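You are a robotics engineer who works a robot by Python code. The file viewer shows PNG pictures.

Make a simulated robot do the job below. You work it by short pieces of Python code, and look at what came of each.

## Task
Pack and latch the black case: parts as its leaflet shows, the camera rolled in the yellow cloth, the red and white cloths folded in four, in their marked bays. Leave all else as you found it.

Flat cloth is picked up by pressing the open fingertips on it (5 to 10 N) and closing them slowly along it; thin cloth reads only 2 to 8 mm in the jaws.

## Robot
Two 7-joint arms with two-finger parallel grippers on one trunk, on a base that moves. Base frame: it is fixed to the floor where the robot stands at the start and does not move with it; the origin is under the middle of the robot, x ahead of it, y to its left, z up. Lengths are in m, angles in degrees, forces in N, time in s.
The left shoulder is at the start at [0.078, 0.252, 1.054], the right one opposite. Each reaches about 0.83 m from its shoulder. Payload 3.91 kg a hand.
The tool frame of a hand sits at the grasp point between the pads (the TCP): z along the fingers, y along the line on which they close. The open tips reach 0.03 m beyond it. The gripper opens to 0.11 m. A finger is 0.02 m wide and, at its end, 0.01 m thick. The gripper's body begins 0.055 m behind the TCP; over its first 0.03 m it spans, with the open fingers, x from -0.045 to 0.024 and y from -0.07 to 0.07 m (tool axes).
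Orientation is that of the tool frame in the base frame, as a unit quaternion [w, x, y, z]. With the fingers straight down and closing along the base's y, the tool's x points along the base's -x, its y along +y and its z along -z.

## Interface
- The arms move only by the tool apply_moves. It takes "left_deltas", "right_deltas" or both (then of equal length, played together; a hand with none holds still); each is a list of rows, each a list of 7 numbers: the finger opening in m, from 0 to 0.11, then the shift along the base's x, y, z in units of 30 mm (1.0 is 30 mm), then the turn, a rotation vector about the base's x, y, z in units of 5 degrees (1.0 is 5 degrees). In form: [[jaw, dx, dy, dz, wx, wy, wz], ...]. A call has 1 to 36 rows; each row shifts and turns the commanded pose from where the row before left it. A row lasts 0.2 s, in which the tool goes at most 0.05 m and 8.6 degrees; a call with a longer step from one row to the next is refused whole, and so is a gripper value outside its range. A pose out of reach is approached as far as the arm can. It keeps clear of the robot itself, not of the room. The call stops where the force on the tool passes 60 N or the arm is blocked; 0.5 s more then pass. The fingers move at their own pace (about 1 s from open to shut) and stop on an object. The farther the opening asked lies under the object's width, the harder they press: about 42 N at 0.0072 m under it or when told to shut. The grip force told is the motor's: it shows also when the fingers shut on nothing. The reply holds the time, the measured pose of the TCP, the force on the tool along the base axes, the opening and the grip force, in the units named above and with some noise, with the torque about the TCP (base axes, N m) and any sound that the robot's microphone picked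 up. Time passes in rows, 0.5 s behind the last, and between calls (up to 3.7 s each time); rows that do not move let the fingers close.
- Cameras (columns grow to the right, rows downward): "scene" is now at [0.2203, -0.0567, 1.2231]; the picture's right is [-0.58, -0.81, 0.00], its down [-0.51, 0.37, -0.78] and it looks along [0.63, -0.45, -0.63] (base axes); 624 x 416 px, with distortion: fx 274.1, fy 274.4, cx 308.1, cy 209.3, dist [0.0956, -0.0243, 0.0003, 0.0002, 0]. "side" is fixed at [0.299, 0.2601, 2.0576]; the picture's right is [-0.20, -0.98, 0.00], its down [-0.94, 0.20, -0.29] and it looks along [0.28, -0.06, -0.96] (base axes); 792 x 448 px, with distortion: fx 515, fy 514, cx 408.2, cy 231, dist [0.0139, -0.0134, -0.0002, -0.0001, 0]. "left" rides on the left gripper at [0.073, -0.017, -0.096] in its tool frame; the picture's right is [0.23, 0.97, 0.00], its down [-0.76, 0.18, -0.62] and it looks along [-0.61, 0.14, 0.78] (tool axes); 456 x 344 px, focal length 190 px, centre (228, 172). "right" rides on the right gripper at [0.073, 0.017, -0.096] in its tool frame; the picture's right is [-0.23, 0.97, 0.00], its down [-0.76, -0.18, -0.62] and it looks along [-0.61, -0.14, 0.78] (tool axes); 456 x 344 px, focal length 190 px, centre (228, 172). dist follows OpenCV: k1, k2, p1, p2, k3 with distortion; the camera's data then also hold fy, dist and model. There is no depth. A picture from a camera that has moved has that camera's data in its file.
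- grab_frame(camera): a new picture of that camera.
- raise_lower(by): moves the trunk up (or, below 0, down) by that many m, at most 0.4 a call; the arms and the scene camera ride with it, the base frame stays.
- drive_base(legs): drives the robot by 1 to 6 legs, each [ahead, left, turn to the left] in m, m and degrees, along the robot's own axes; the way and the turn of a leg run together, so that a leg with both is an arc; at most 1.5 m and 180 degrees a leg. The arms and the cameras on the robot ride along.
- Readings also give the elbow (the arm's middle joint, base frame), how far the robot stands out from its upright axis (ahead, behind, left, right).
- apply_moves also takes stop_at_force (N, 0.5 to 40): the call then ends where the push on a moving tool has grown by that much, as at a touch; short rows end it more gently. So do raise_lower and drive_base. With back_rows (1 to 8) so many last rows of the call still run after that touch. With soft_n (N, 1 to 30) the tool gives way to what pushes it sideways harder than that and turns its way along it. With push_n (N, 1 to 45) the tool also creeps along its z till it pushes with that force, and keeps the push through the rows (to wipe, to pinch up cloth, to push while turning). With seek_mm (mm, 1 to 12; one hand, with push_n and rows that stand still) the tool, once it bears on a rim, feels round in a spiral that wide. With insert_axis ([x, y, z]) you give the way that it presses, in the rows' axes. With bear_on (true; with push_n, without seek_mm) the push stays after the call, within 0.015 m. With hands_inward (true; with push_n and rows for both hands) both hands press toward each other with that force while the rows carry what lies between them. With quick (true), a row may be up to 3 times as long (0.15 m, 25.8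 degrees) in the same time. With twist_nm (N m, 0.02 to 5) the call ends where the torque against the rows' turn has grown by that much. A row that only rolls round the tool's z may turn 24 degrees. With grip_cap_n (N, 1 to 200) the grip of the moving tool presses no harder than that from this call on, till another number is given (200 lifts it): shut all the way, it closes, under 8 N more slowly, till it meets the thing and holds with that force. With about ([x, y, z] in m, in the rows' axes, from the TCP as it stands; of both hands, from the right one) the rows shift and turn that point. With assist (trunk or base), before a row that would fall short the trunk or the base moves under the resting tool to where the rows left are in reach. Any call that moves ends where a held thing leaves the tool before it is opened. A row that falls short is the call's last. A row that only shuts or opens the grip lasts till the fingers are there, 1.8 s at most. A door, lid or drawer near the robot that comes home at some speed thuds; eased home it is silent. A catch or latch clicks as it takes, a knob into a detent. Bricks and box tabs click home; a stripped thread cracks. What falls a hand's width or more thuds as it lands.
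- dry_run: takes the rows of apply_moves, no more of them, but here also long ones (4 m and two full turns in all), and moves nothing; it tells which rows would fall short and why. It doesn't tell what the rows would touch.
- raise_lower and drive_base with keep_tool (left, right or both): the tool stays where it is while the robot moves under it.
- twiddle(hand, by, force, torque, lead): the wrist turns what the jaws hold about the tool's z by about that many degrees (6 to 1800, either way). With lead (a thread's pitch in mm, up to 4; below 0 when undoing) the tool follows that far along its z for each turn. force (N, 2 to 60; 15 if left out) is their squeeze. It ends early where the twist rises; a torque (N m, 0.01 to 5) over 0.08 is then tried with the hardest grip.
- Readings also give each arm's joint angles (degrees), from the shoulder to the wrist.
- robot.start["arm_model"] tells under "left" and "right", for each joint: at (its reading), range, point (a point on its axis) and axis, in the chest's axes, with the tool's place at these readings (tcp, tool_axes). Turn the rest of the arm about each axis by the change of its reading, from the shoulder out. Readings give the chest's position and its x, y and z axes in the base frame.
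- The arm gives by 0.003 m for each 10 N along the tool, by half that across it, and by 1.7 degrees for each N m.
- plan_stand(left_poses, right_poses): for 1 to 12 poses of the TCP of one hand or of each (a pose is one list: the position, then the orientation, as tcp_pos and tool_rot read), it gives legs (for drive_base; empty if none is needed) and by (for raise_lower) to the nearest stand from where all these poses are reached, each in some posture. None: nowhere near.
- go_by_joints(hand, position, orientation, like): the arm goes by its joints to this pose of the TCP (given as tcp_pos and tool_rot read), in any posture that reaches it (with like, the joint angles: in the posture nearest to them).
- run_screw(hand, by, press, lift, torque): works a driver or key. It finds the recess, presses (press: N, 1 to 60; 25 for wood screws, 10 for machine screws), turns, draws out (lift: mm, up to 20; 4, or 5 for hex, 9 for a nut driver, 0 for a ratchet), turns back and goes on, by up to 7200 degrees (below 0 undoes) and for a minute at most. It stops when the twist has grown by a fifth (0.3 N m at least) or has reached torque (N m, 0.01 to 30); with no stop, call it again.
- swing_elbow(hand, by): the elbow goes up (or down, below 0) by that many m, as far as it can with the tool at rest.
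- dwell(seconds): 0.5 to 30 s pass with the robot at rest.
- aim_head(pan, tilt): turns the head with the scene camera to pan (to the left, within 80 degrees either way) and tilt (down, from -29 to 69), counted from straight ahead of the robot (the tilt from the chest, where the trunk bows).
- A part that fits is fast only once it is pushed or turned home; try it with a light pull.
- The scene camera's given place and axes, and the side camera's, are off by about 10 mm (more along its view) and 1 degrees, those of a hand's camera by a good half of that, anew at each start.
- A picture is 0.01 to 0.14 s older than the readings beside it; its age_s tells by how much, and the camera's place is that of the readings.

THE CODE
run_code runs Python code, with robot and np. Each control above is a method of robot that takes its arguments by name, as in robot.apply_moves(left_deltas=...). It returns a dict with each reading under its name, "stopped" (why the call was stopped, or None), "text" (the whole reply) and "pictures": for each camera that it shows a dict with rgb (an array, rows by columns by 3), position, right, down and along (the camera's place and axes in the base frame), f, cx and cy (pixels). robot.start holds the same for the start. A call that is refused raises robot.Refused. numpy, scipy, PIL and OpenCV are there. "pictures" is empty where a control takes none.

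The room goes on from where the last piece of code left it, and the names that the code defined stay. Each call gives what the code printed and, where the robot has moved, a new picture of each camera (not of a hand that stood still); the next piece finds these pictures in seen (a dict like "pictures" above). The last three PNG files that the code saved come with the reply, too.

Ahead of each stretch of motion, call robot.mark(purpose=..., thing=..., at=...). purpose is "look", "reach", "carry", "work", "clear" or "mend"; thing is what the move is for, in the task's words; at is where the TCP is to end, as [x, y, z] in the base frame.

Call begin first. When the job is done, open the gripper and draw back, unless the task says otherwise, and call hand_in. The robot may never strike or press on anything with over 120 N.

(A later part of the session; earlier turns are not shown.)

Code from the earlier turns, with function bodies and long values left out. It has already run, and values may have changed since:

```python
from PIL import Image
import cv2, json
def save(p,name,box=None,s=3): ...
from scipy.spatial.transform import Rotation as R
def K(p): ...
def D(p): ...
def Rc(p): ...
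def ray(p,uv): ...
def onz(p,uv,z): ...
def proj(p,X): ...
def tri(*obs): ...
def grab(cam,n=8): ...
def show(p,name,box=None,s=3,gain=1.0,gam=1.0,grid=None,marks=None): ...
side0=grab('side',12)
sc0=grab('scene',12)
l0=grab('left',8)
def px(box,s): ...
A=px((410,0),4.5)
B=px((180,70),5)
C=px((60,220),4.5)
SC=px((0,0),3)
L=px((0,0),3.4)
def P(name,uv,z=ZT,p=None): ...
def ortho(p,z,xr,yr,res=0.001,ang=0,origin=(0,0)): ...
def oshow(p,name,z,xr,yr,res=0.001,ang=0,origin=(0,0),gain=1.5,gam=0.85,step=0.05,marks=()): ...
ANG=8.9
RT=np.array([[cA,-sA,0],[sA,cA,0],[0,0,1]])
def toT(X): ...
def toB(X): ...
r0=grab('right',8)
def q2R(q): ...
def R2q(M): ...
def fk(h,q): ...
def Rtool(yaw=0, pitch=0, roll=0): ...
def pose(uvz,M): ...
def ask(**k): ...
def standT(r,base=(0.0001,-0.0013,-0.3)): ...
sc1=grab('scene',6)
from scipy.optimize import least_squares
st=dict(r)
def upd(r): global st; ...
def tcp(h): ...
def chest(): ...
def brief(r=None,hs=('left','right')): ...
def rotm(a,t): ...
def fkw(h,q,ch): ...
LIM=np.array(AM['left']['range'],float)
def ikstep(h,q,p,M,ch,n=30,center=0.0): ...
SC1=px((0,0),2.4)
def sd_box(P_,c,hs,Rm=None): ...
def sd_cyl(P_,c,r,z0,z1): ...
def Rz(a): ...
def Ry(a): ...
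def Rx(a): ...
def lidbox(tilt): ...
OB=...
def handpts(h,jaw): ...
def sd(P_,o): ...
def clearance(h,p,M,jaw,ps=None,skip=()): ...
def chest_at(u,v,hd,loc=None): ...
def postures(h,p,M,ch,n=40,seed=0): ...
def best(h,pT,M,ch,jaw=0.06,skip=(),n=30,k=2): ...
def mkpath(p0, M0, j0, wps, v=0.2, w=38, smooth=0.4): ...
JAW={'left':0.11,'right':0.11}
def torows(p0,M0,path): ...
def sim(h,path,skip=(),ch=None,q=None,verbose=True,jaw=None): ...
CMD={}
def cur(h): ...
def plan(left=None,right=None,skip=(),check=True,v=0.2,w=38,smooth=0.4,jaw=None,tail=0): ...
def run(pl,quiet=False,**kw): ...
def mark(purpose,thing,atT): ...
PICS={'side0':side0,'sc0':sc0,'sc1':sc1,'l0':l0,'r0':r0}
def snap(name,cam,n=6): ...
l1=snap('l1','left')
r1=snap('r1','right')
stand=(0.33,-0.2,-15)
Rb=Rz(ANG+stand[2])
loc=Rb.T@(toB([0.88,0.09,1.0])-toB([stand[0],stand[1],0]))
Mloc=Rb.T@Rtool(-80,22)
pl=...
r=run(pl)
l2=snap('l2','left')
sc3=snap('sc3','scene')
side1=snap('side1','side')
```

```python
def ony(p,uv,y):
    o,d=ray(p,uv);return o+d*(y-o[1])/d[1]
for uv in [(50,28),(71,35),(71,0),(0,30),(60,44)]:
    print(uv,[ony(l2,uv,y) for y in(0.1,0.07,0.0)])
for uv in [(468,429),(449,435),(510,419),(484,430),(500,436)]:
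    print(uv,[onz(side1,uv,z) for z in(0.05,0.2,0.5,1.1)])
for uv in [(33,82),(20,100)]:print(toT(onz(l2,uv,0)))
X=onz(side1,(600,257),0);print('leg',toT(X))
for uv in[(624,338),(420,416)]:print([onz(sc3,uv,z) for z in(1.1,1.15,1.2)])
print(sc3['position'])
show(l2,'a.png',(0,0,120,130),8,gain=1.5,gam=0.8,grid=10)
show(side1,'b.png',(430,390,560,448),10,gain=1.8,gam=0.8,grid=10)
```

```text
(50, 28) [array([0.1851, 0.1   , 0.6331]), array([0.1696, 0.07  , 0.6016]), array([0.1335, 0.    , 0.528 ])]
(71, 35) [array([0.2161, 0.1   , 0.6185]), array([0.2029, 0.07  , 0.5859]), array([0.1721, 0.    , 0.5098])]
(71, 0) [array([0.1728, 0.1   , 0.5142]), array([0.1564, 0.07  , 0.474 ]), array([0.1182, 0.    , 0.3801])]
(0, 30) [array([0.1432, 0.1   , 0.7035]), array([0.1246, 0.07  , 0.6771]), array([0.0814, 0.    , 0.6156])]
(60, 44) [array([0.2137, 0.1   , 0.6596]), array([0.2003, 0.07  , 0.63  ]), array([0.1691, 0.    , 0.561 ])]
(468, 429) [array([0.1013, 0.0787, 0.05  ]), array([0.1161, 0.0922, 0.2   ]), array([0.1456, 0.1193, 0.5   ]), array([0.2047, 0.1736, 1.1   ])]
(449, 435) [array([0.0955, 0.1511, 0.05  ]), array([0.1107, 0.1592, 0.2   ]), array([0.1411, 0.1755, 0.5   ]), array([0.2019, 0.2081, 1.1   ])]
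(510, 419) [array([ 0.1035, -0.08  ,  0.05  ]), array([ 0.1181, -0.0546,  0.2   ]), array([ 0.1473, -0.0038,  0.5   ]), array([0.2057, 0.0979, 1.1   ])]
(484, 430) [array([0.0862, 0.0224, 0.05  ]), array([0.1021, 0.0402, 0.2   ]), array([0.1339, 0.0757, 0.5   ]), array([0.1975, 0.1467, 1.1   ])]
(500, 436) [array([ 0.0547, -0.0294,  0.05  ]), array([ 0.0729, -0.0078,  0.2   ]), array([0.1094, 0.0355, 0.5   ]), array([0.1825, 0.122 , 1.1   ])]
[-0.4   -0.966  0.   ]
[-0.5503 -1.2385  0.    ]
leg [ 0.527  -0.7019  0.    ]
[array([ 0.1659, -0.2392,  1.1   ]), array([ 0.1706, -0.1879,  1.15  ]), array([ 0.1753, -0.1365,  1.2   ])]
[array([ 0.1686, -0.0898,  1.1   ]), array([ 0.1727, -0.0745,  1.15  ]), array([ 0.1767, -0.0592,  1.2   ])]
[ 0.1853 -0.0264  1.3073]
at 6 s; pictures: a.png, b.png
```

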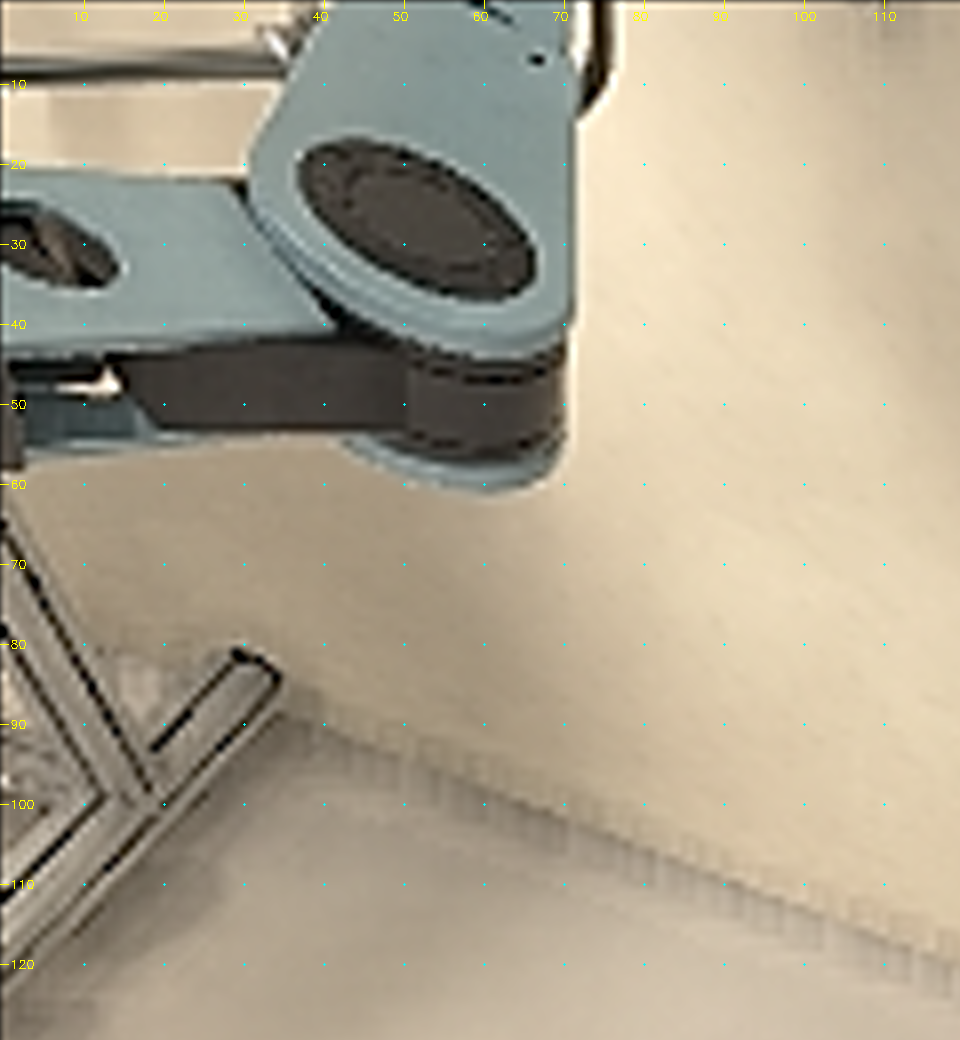

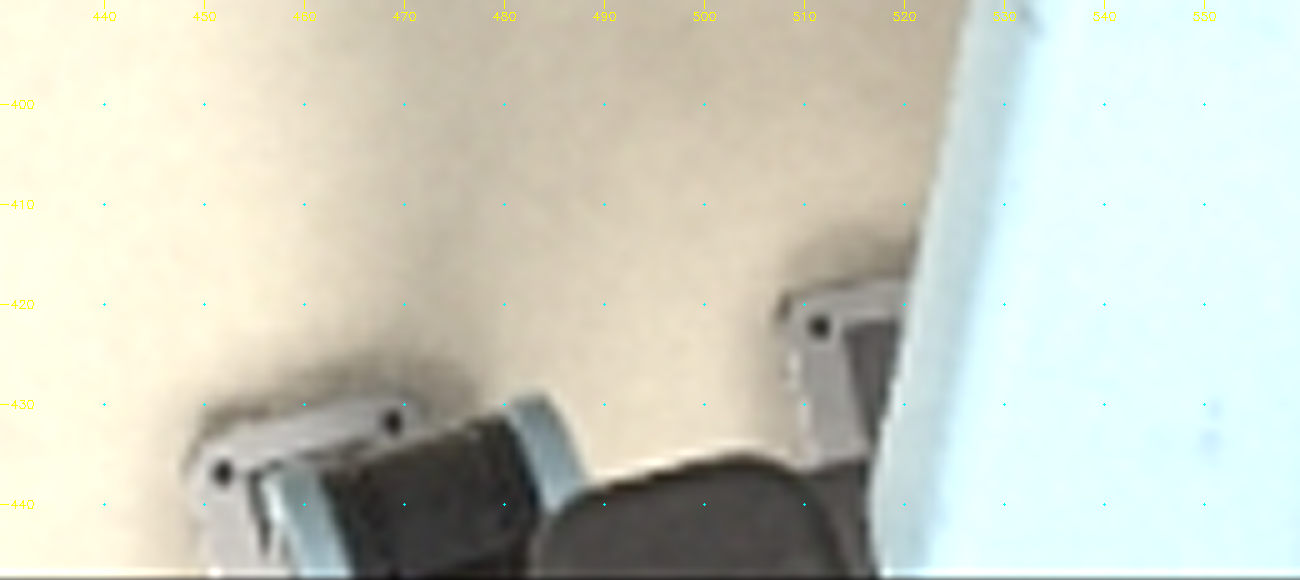

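```python
def leg_to(u,v,hd):
    x,y,h=st['robot x, y, heading'];d=toB([u,v,0])[:2]-[x,y];t=hd+ANG-h
    k=np.sinc(np.radians(t)/2/np.pi);al=(Rz(-(h+t/2))[:2,:2]@d)/k
    return [round(float(al[0]),4),round(float(al[1]),4),round(float(t),2)]
def drive(u,v,hd,**kw):
    lg=leg_to(u,v,hd);print('leg',lg);r=upd(robot.drive_base(legs=[lg],**kw));CMD.clear();brief(r);return r
mark('reach','yellow lens',[0.993,-0.035,0.87])
r=drive(0.34,-0.2,-15)
l3=snap('l3','left');r3=snap('r3','right');sc4=snap('sc4','scene')
show(l3,'a.png',None,3.2,gain=1.3,gam=0.8,grid=20)
show(sc4,'b.png',None,2.5,gain=1.8,gam=0.8,grid=20)
show(r3,'c.png',None,3.2,gain=1.8,gam=0.8,grid=20)
```

```text
leg [0.3744, -0.1229, -5.8]
t 9.2 stopped: None
  left T [0.8881 0.0956 1.0012] z [ 0.0663 -0.3685 -0.9273] y [ 0.9833  0.1821 -0.0021] F [-0.2809  0.1452 -0.1   ] open 0.076 grip 0.1 
     q [103.0, 82.5, -72.4, 105.7, 104.8, -79.3, -42.5] elbowT [0.6144 0.329  1.147 ]
  right T [ 0.5475 -0.669   1.1723] z [-0.0078  0.0016 -1.    ] y [ 0.2507  0.9681 -0.0004] F [ 0.0524 -0.3119  0.    ] open 0.1101 grip 0.1 
     q [38.6, 117.3, 10.8, 121.0, 126.1, -96.3, 32.1] elbowT [ 0.2519 -0.7377  1.313 ]
  baseT [ 0.3377 -0.1988] -14.5 chestT [ 0.3806 -0.208   1.1616] head [-18.6, 53.2]
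at 9 s; pictures: scene, right, left, side, a.png, b.png, c.png
```

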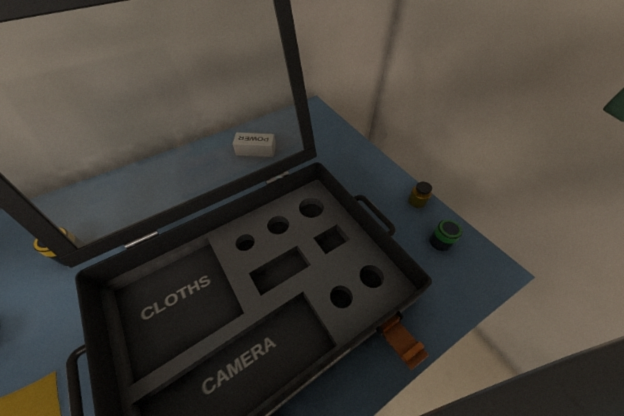

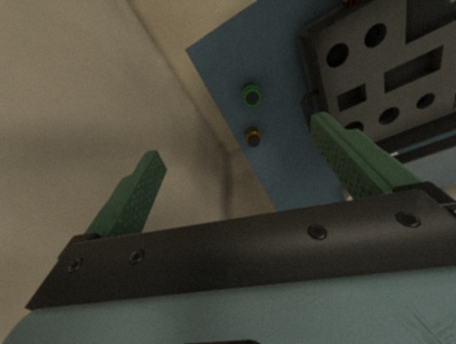

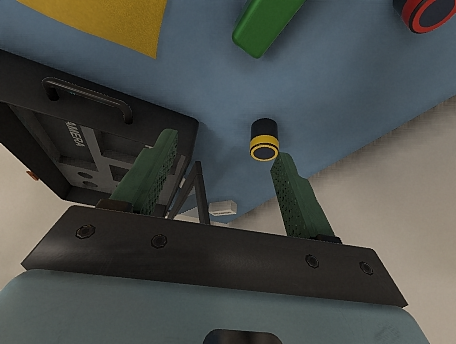

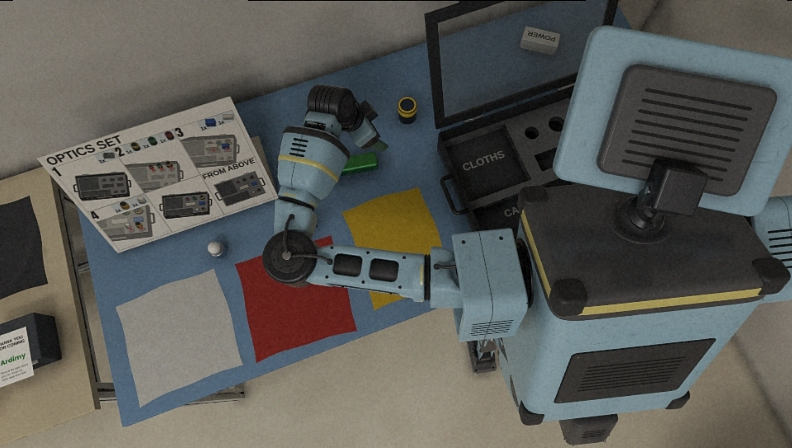

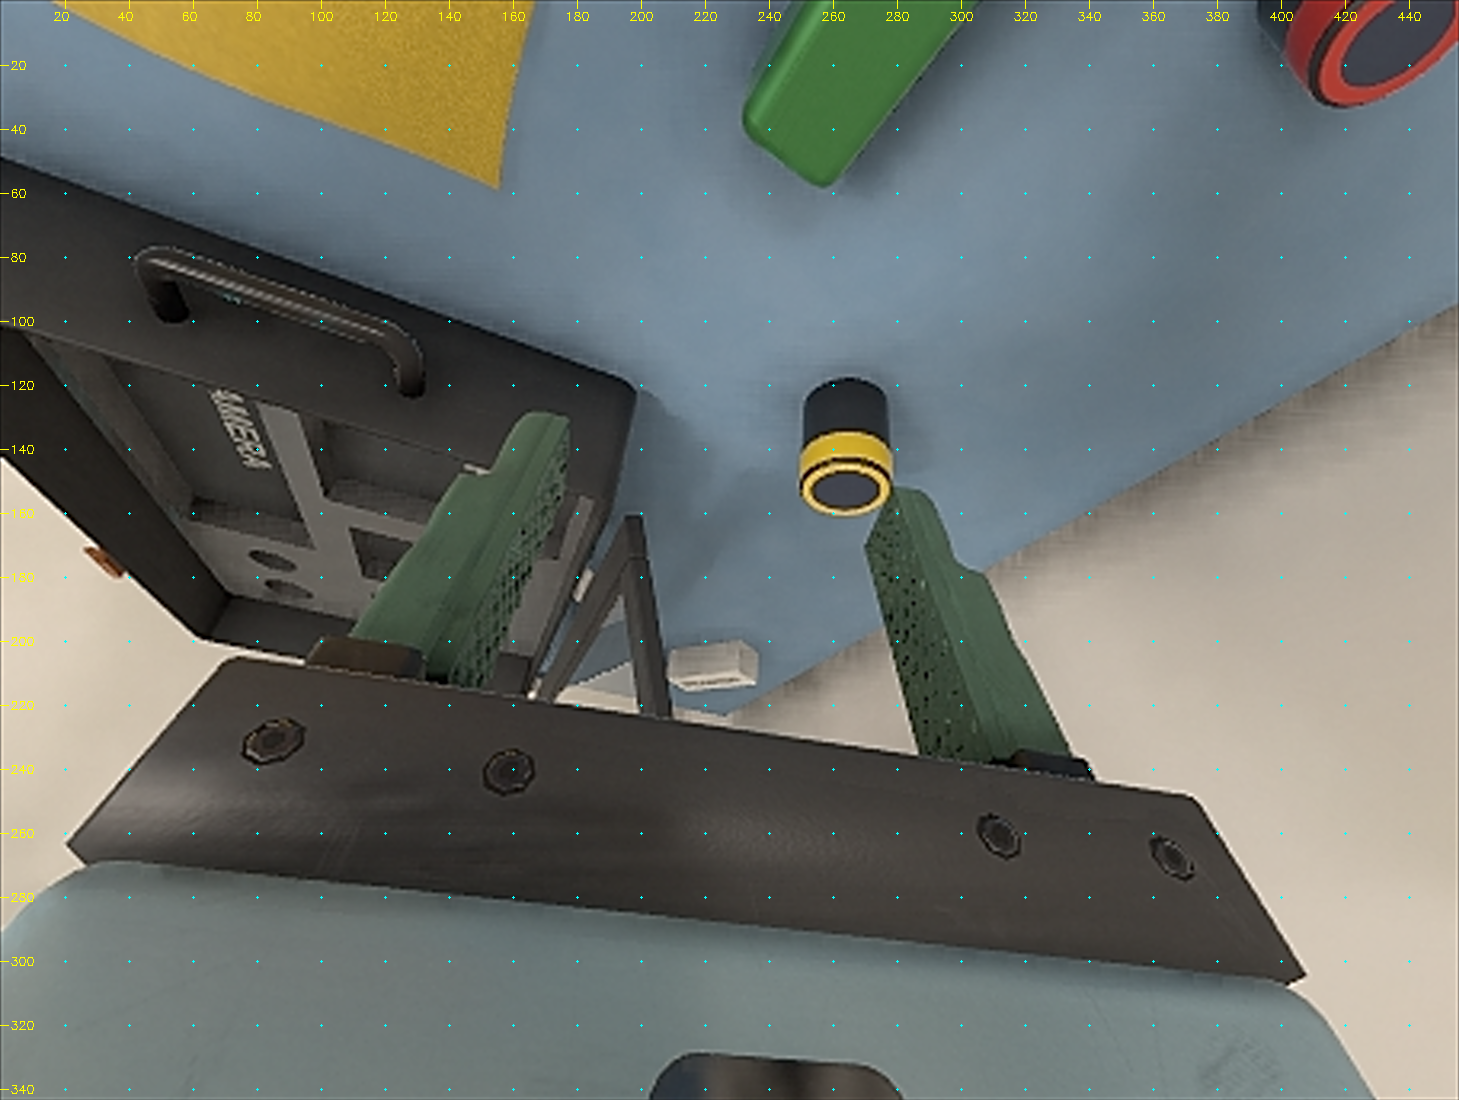

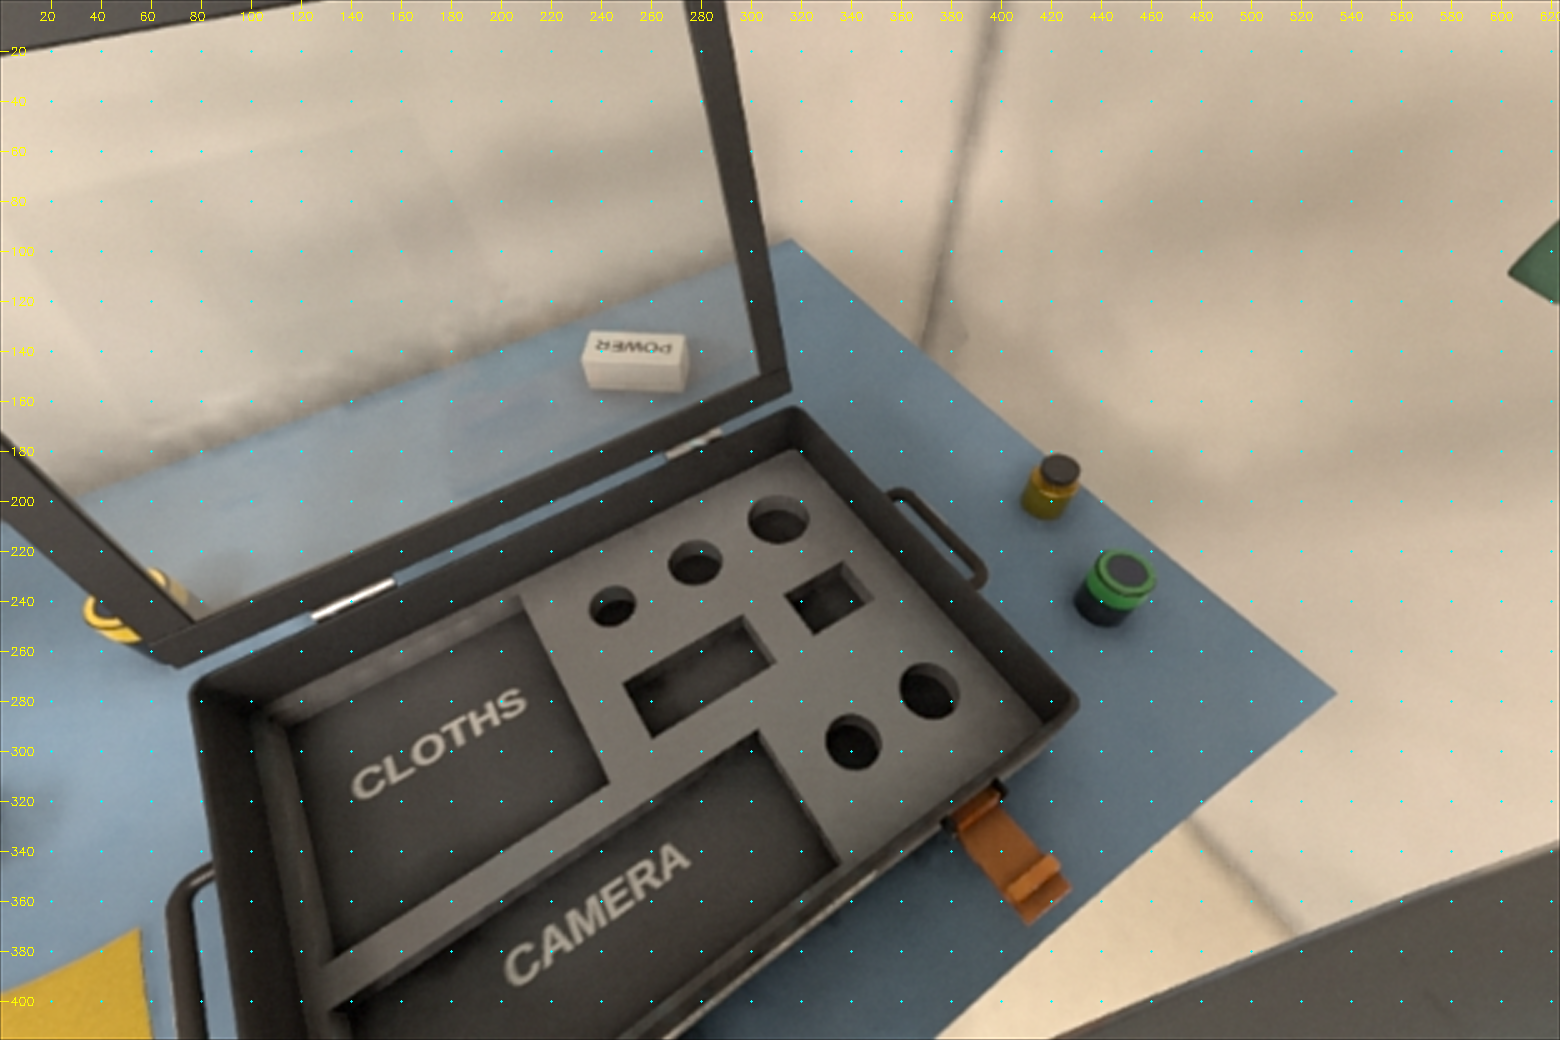

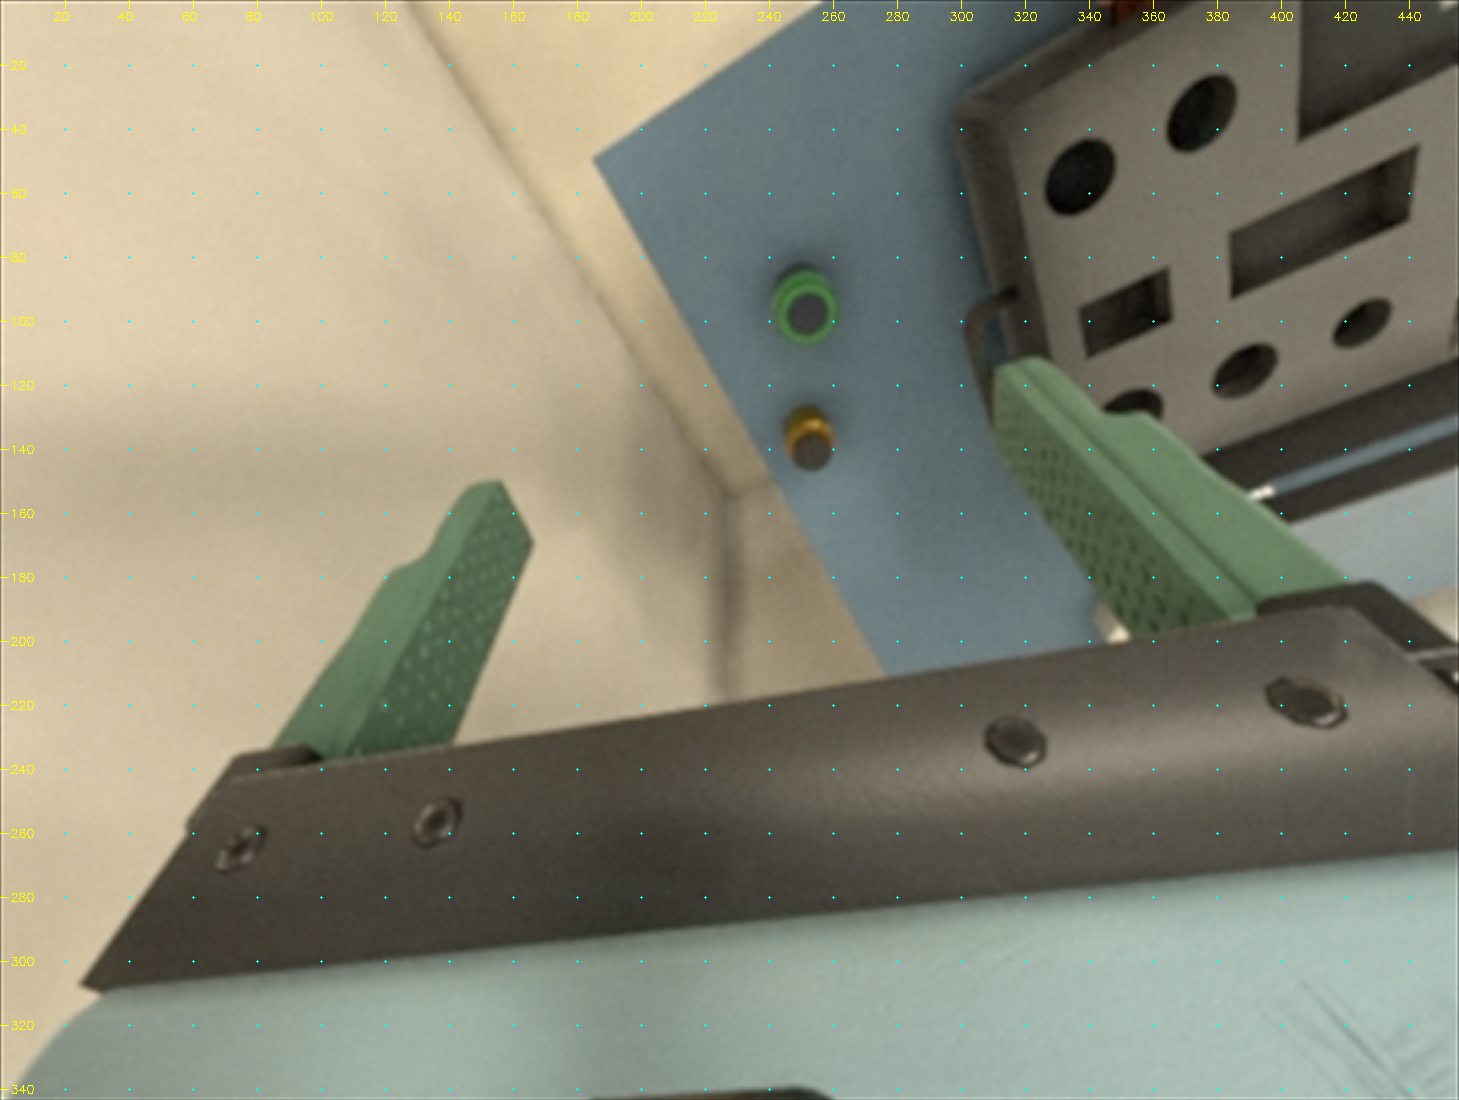

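```python
show(sc3,'a.png',(0,0,520,380),3,gain=1.8,gam=0.8,grid=20)
show(l1,'b.png',(0,60,456,280),3.5,gain=1.5,gam=0.8,grid=20)
show(r1,'c.png',(130,60,456,240),4.5,gain=1.8,gam=0.8,grid=20)
for h,p in(('left',l3),('right',r3)):
    pp,M=tcp(h);j=st[h+'_opening']
    print(h,proj(p,[pp+M@np.array([x,y,0.03]) for y in(-j/2,j/2) for x in(0.01,-0.01)]), M.T@(p['position']-pp))
```

```text
left [[178.9405 122.6599]
 [177.0756 146.674 ]
 [280.2267 144.2009]
 [270.6399 164.8972]] [ 0.0725 -0.0172 -0.0961]
right [[156.5043 147.5884]
 [167.4441 167.826 ]
 [304.41   116.0304]
 [303.9858 141.1357]] [ 0.0717  0.0155 -0.0961]
at 9 s; pictures: a.png, b.png, c.png
```

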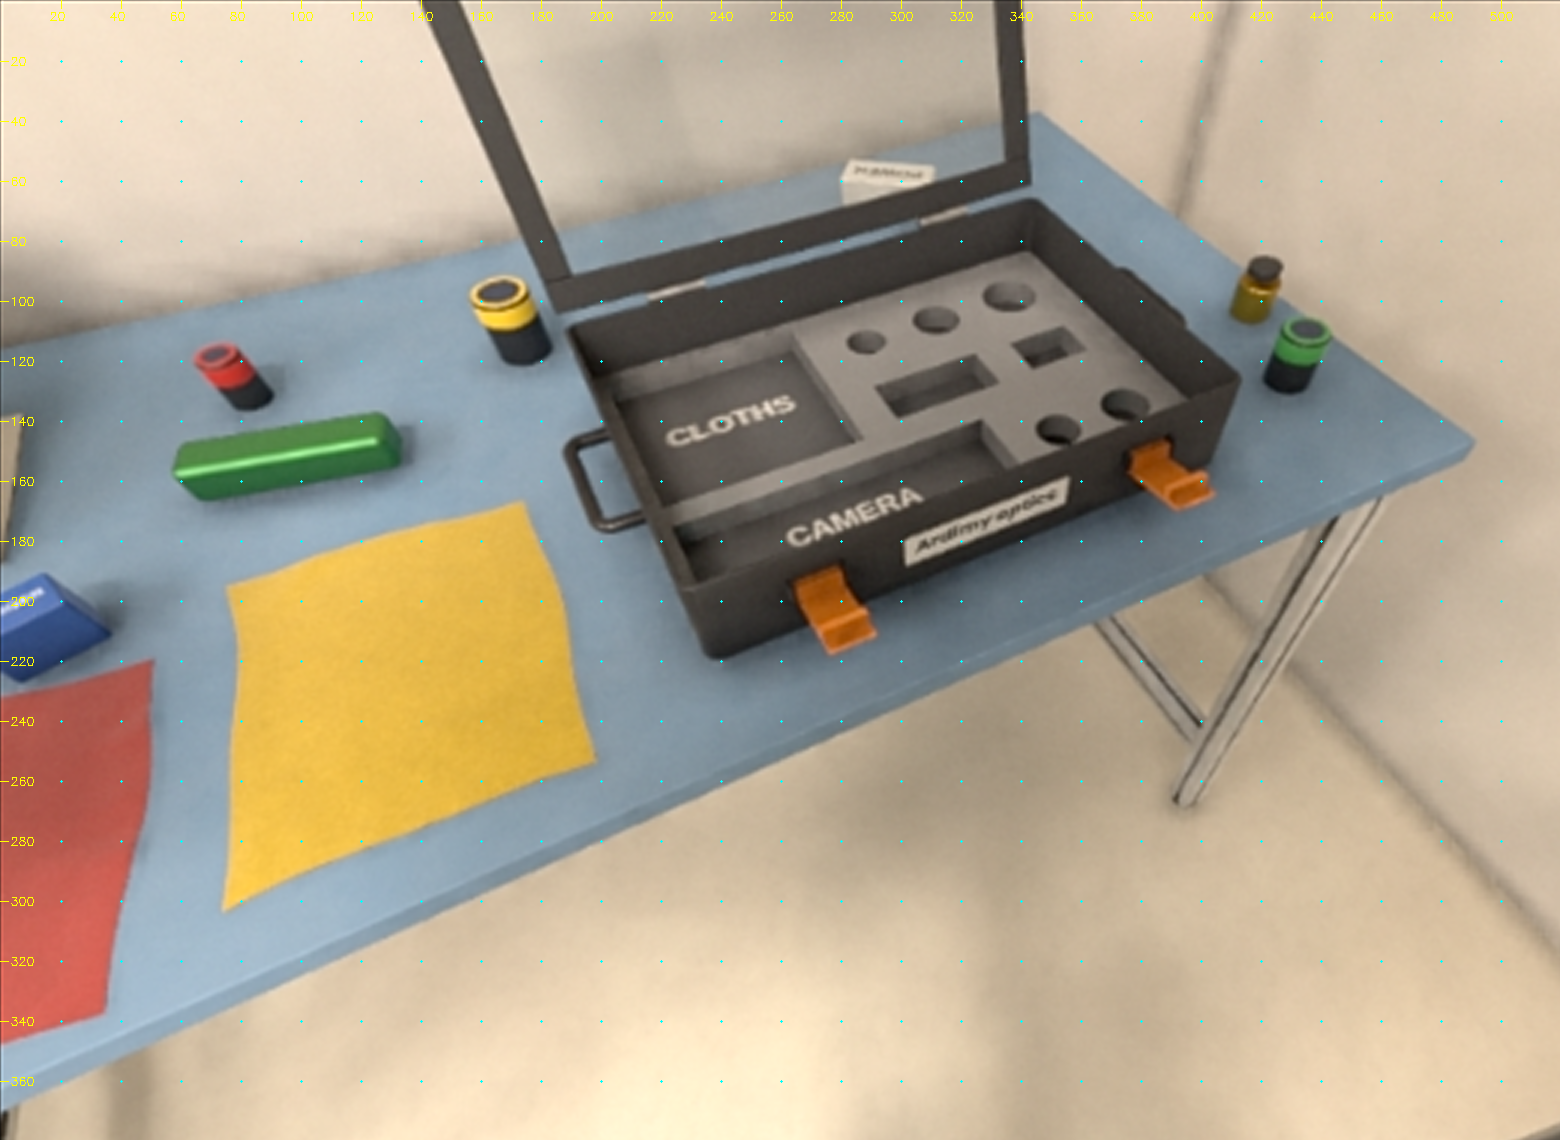

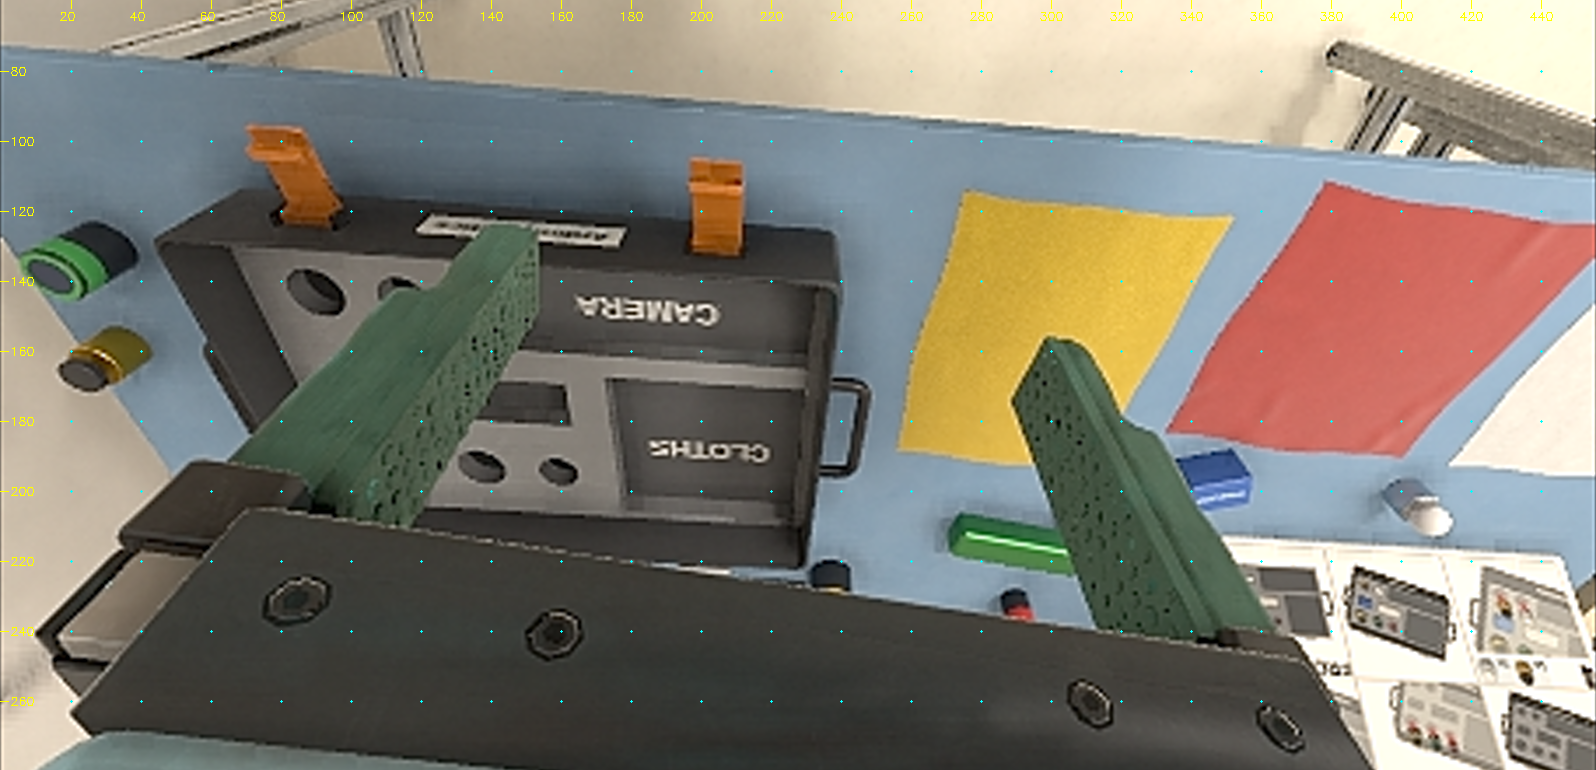

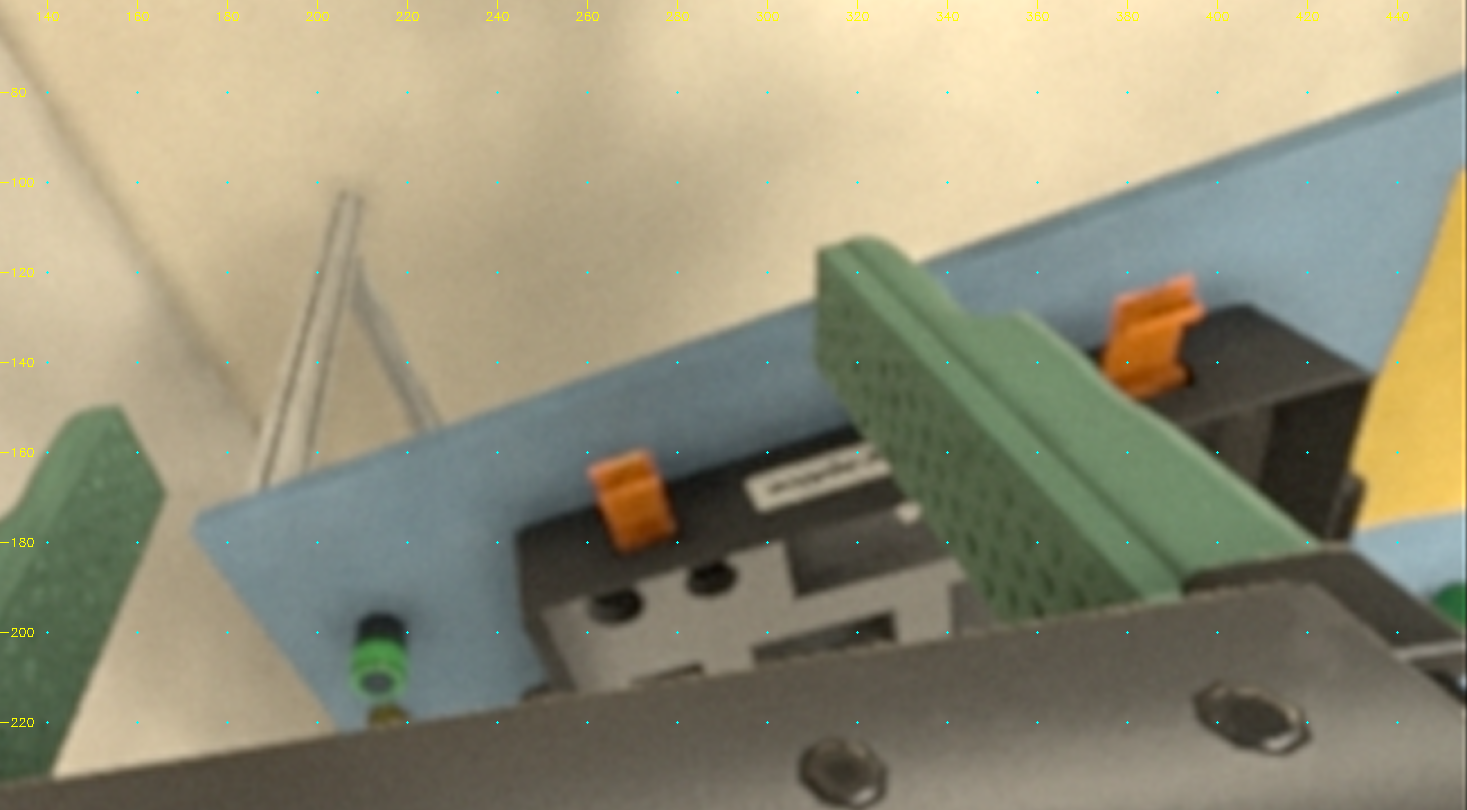

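```python
OBS=[]
def add(pic,f,d,sig=0.6):
    for k,v in d.items():OBS.append((pic,k,np.array(f(*v)),sig))
add('side0',A,dict(tNR=(1446,881),hY=(785,514),hG=(661,557),hR=(548,598),hA=(940,781),hW=(834,820),trigFR=(866,596),trigFL=(777,627),trigNL=(810,689),trigNR=(900,657),powFR=(722,642),powFL=(559,698),powNL=(595,771),powNR=(755,714),camFR=(724,785),cloNR=(545,806),Gtop=(1242,680),Atop=(1213,517),lidBL=(117,581),lidBR=(859,327),pTFL=(520,117),pTFR=(677,152),pTNL=(503,177),pTNR=(664,212)),0.4)
add('side0',B,dict(ycFR=(1193,586),ycFL=(808,710),ycNL=(973,1201),Ytop=(1137,175),Rtop=(710,279),Wtop=(170,889)),0.4)
add('side0',C,dict(rcFR=(1220,69),rcFL=(787,199),rcNL=(885,645),rcNR=(1336,497),wcFR=(693,218)),0.4)
add('side0',px((300,100),3),dict(ycNR=(463,546)),0.4)
add('sc0',SC,dict(tNR=(1235,542),tFR=(767,334),hY=(768,480),hG=(693,511),ycFR=(135,820),ycNR=(230,1196),Gtop=(1059,467),Atop=(1006,422),Ytop=(110,565),trigFR=(833,499),trigNL=(803,541),powFR=(745,538),camFR=(763,599),lidBR=(767,378),lidBL=(186,570)))
add('sc1',SC1,dict(tNR=(1273,285),Rtop=(82,204),Gtop=(1111,181),hR=(695,199),hY=(828,159),ycFL=(76,415),ycNL=(38,729),ycFR=(371,341),ycNR=(429,581),camFR=(805,266),cloNR=(694,281)))
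add('sc3',SC,dict(tNR=(1475,440),tFR=(1040,112),ycFR=(524,501),ycFL=(227,585),ycNL=(222,912),ycNR=(598,762),rcFR=(154,659),rcNR=(105,1013),hY=(1009,296),hG=(936,320),hR=(866,342),hA=(1125,404),hW=(1059,429),trigFR=(1064,326),trigFL=(1011,343),trigNL=(1033,368),trigNR=(1086,349),powFR=(975,354),powFL=(874,386),powNL=(894,418),powNR=(999,381),camFR=(981,421),cloNR=(863,440),Ytop=(500,292),Rtop=(217,354),Gtop=(1306,329),Atop=(1266,265),lidBL=(557,313),lidBR=(1032,183),pTFL=(850,159),pTFR=(934,166)),0.5)
add('sc4',px((0,0),2.5),dict(tNR=(1337,692),tFR=(792,238),hY=(778,519),hG=(695,562),hR=(612,606),hA=(929,690),hW=(853,741),trigFR=(844,561),trigFL=(784,594),trigNL=(814,635),trigNR=(875,599),powFR=(743,615),powFL=(622,683),powNL=(652,739),powNR=(776,662),camFR=(758,730),cloNR=(610,783),Gtop=(1127,571),Atop=(1060,467),ycFR=(139,928),lidBL=(178,668),lidBR=(792,390),pTFL=(590,331),pTFR=(685,334),pTNL=(582,358),pTNR=(682,364)),0.5)
add('l0',L,dict(hA=(224,560),ycFR=(884,716),ycNR=(965,448),ycNL=(1271,476),rcFR=(1179,697),rcNR=(1380,439),rcFL=(1440,723),Wtop=(1474,797),cloNR=(559,650)))
add('l1',px((0,60),3.5),dict(ycNR=(965,191),ycNL=(1234,216),ycFR=(898,450),rcNR=(1326,181),rcFR=(1167,432),rcFL=(1404,458),wcFR=(1449,464),hA=(316,291),hG=(482,466),hR=(558,470),cloNR=(606,378),powNL=(565,383),powFL=(570,424),Gtop=(50,275),Atop=(82,374),Wtop=(1435,519)))
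H32=px((0,0),3.2)
add('l2',H32,dict(rcNR=(670,208),rcFR=(1035,439),ycNL=(683,325),ycNR=(571,506),ycFL=(1028,504),ycFR=(840,601),Rtop=(1199,653)))
add('l3',H32,dict(ycFR=(499,189),Ytop=(845,489),hW=(272,559),hA=(288,590),camFR=(315,547)))
add('r3',H32,dict(tNR=(593,159),hA=(1080,177),hW=(1202,113),hG=(1245,370),hR=(1362,322),camFR=(1298,143),trigNR=(1079,309),trigNL=(1170,267),trigFL=(1172,320),trigFR=(1086,358),powNR=(1229,234),powNL=(1419,144),powFL=(1410,219),powFR=(1230,298),Gtop=(807,314),Atop=(812,451)))
add('r1',px((130,60),4.5),dict(tNR=(193,524),hA=(615,604),hW=(711,577),camFR=(794,600),Gtop=(378,681),powNL=(893,612),powNR=(752,648)))
# finger tip middles: (camera, tool point, pixel)
FOBS=[('left',(0,-0.038,0.03),H32(568.5,452)),('left',(0,0.038,0.03),H32(879,516.5)),('left',(0,-0.055,0.03),L(523,460.5)),('left',(0,0.055,0.03),L(1001,562.5)),
      ('right',(0,-0.055,0.03),H32(518,513)),('right',(0,0.055,0.03),H32(993,402))]
NOM={}
for h,p in(('left',l3),('right',r3)):
    pp,M=tcp(h);NOM[h]=(M.T@(p['position']-pp),Rc(p)@M)
CAL={c:np.zeros(6) for c in('side','scene','left','right')};DP={}
def fix(p,cal=None,dp=None):
    c=(CAL[p['cam']] if cal is None else cal);Rm=Rc(p);U,_,Vt=np.linalg.svd(Rm);Rm=U@Vt
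    pos=np.array(p['position'])+Rm.T@c[:3];Rm=R.from_rotvec(c[3:]).as_matrix()@Rm
    if dp is not None:pos=pos+dp[:3];Rm=Rm@R.from_rotvec(dp[3:]).as_matrix().T
    q=dict(p);q['position']=pos;q['right'],q['down'],q['along']=Rm;return q
def toolcam(h,cal=None):
    o,Rm=NOM[h];return fix({'cam':h,'position':o,'right':Rm[0],'down':Rm[1],'along':Rm[2],'f':190.5,'cx':CXY[0],'cy':CXY[1]},cal)
CXY=(228.,172.)
PT={}
GROUPS={'foam':['hY','hG','hR','hA','hW','trigFR','trigFL','trigNL','trigNR','powFR','powFL','powNL','powNR','camFR','cloNR'],'table':['tNR','tFR','ycFR','ycFL','ycNL','ycNR','rcFR','rcFL','rcNL','rcNR','wcFR'],'pT':['pTFL','pTFR','pTNL','pTNR']}
ZPRI={}
def BA(verbose=True):
    names=sorted({o[1] for o in OBS});pics=sorted({o[0] for o in OBS});cams=list(CAL)
    X0=[]
    for n in names:
        ob=[(fix(PICS[o[0]]),o[2]) for o in OBS if o[1]==n]
        X0.append(PT[n] if n in PT else tri(*ob)[0] if len(ob)>1 else onz(*ob[0],0.802))
    byp={k:[o for o in OBS if o[0]==k] for k in pics};ix={k:[names.index(o[1]) for o in v] for k,v in byp.items()};uv={k:np.array([o[2] for o in v]) for k,v in byp.items()};sg={k:np.array([o[3] for o in v])[:,None] for k,v in byp.items()}
    x0=np.r_[np.concatenate([CAL[c] for c in cams]),np.concatenate([DP.get(k,np.zeros(6)) for k in pics]),np.ravel(X0)]
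    def un(x):return dict(zip(cams,x[:24].reshape(4,6))),dict(zip(pics,x[24:24+6*len(pics)].reshape(-1,6))),x[24+6*len(pics):].reshape(-1,3)
    def f(x,det=False):
        cal,dp,X=un(x);res=[];dd={}
        for k in pics:
            p=PICS[k];e=(proj(fix(p,cal[p['cam']],dp[k]),X[ix[k]])-uv[k]);dd[k]=e;res.append((e/sg[k]).ravel())
            s={'side':(1e-4,1e-4),'scene':(0.001,0.0015)}.get(p['cam'],(0.002,0.003));res+= [dp[k][:3]/s[0],dp[k][3:]/s[1]]
        for c in cams:
            s=(0.008,0.014) if c in('side','scene') else (0.004,0.008);res+=[cal[c][:3]/s[0],cal[c][3:]/s[1]]
        fe=[]
        for h,pt,u in FOBS:fe.append(proj(toolcam(h,cal[h]),pt)[0]-u)
        res.append(np.ravel(fe)/1.0)
        for g,ns in GROUPS.items():
            z=X[[names.index(n) for n in ns if n in names],2];res.append((z-z.mean())/0.0007)
            if g in ZPRI:res.append([(z.mean()-ZPRI[g])/0.001])
        if det:return dd,fe
        return np.concatenate(res)
    s=least_squares(f,x0,loss='soft_l1',x_scale=0.01);cal,dp,X=un(s.x);CAL.update(cal);DP.update(dp);PT.update(dict(zip(names,X)))
    dd,fe=f(s.x,True)
    if verbose:
        for c in cams:print(c,CAL[c][:3]*1000,np.degrees(CAL[c][3:]))
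        for k in pics:
            i=np.linalg.norm(dd[k],axis=1).argmax();print(k,'rms %.2f'%np.sqrt((dd[k]**2).mean()),'worst',byp[k][i][1],dd[k][i].round(1),'dp',(toT(dp[k][:3])*1000).round(1),np.degrees(dp[k][3:]).round(2))
        print('fingers',np.round(fe,1).tolist())
BA()
for n,X in PT.items():print(n,toT(X))
```

```text
side [3.9263 5.2062 2.0432] [-0.2559  0.135  -0.2261]
scene [  1.121  -10.0371  16.2395] [ 0.8646  0.5502 -0.0017]
left [ 2.4011 -4.2377 -0.4774] [-0.009   0.6363  0.1215]
right [-0.6771 -0.0659  5.7251] [ 0.1245  0.4166 -0.4557]
l0 rms 0.26 worst hA [0.4 0.3] dp [ 0.5 -0.4  0.2] [ 0.01  0.01 -0.09]
l1 rms 0.30 worst Wtop [-0.1  0.9] dp [1.  0.3 0.1] [ 0.03 -0.06 -0.01]
l2 rms 0.20 worst ycFL [ 0.2 -0.4] dp [-0.6 -0.1 -1.3] [ 0.04  0.02 -0.04]
l3 rms 0.29 worst camFR [-0.2  0.5] dp [-1.3  2.1 -0. ] [-0.03  0.06 -0.  ]
r1 rms 0.47 worst tNR [-0.3  1.2] dp [ 0.2 -0.6  0.3] [-0.12 -0.    0.05]
r3 rms 0.36 worst trigNR [-0.4 -0.7] dp [-0.7 -0.4  1.2] [ 0.04 -0.02 -0.08]
sc0 rms 0.41 worst trigNL [1.1 0. ] dp [ 0.   0.4 -0.1] [-0.02 -0.    0.03]
sc1 rms 0.18 worst camFR [ 0.  -0.4] dp [ 0.1 -0.1  0.2] [-0.02 -0.01 -0.  ]
sc3 rms 0.28 worst powNL [1.1 0. ] dp [ 0.1 -0.2  0.1] [-0.    0.01 -0.02]
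sc4 rms 0.20 worst pTNL [-0.4  0.6] dp [ 0.  -0.1 -0.3] [ 0.04  0.01 -0.01]
side0 rms 0.20 worst powNR [-0.1 -0.6] dp [-0. -0. -0.] [ 0. -0. -0.]
fingers [[-0.1, 0.2], [-0.0, -0.6], [0.1, 1.3], [0.3, -0.6], [0.5, -2.2], [-0.2, 0.9]]
Atop [ 0.7181 -0.6929  0.8475]
Gtop [ 0.619  -0.6537  0.8518]
Rtop [1.0266 0.1908 0.8415]
Wtop [0.8032 0.5392 0.8435]
Ytop [ 0.9957 -0.0371  0.857 ]
camFR [ 0.6714 -0.3597  0.8326]
cloNR [ 0.6958 -0.26    0.8332]
hA [ 0.6292 -0.4762  0.8333]
hG [ 0.8142 -0.3897  0.8332]
hR [ 0.8141 -0.3169  0.833 ]
hW [ 0.6295 -0.4091  0.8332]
hY [ 0.8141 -0.4698  0.8332]
lidBL [ 0.888  -0.0743  0.8889]
lidBR [ 0.8849 -0.5309  0.8916]
pTFL [ 1.1228 -0.4395  0.8345]
pTFR [ 1.0648 -0.5191  0.8345]
pTNL [ 1.0871 -0.4128  0.8344]
pTNR [ 1.0276 -0.4937  0.8343]
powFL [ 0.7532 -0.2962  0.8332]
powFR [ 0.7517 -0.3978  0.8331]
powNL [ 0.7062 -0.2962  0.8329]
powNR [ 0.7062 -0.3969  0.8333]
rcFL [0.7613 0.5139 0.7974]
rcFR [0.7475 0.2653 0.7971]
rcNL [0.5098 0.5291 0.7974]
rcNR [0.498  0.2818 0.7971]
tFR [ 1.1934 -0.7402  0.7973]
tNR [ 0.48   -0.7382  0.7972]
trigFL [ 0.7498 -0.4333  0.8331]
trigFR [ 0.7488 -0.4906  0.8331]
trigNL [ 0.7087 -0.4325  0.8334]
trigNR [ 0.7081 -0.4898  0.8334]
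wcFR [0.7692 0.5653 0.7974]
ycFL [0.7977 0.2198 0.7977]
ycFR [0.7915 0.01   0.7976]
ycNL [0.5287 0.2272 0.7974]
ycNR [0.5242 0.0178 0.7975]
at 9 s; pictures: none, as the robot has not moved
```

```python
ZT=0.797;ZF=0.833
OB['table']=('b',[0.84,0.055,ZT-0.015],[0.36,0.795,0.015],None)
def circ(cT,r,n=36):
    t=np.linspace(0,2*np.pi,n,endpoint=False);return np.array([toB([cT[0]+r*np.cos(a),cT[1]+r*np.sin(a),cT[2]]) for a in t])
def F(name): return fix(PICS[name],None,DP.get(name))
def over(p,name,ptsB,box=None,s=3.2,gain=1.5,gam=0.8,grid=20):
    show(p,name,box,s,gain,gam,grid);im=np.array(Image.open(name));x0,y0=(box or (0,0))[:2]
    for u,v in proj(p,ptsB):cv2.circle(im,(int(round((u-x0)*s+(s-1)/2)),int(round((v-y0)*s+(s-1)/2))),1,(255,0,255),-1)
    Image.fromarray(im).save(name)
Y=toT(PT['Ytop'])
over(F('l3'),'a.png',np.vstack([circ(Y,0.0225),circ([Y[0],Y[1],ZT],0.0225)]),(230,100,300,175),12,grid=10)
G=toT(PT['Gtop']);Am=toT(PT['Atop'])
over(F('sc4'),'b.png',np.vstack([circ(G,0.02),circ([G[0],G[1],ZT],0.019),circ(Am,0.013),circ([Am[0],Am[1],ZT],0.017)]),(395,170,475,260),11,gain=2.2,grid=10)
Rr_=toT(PT['Rtop'])
over(F('l3'),'c.png',np.vstack([circ(Rr_,0.016),circ([Rr_[0],Rr_[1],ZT],0.015)]),(370,0,456,60),12,grid=10)
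OB['Y']=('c',Y[:2],0.024,ZT,0.857);OB['R']=('c',Rr_[:2],0.017,ZT,0.845);OB['G']=('c',G[:2],0.021,ZT,0.852);OB['A']=('c',Am[:2],0.019,ZT,0.848)
MY=Rtool(-82,22);zd=RT.T@MY[:,2]
gY=np.array([Y[0],Y[1],0.844])-0.016*zd;print(gY)
pl=plan(left=[(gY-0.075*zd,MY,0.075),(gY,MY,0.075,0.1)],skip=('Y',))
```

```text
[ 0.9948 -0.0312  0.8588]
left rows 10 ikerr 0.0000 margin 36 q [ 94.  52. -77.  78.  94. -67. -46.] elbow [0.73 0.21 1.08] 
   clear [(0.021, 'lid', 'hand', 7), (0.031, 'table', 'finger', 9), (0.064, 'wB', 'hand', 9), (0.065, 'wL', 'hand', 9), (0.066, 'wB', 'finger', 8)]
dry: every row is in reach
at 9 s; pictures: scene, side, a.png, b.png, c.png
```

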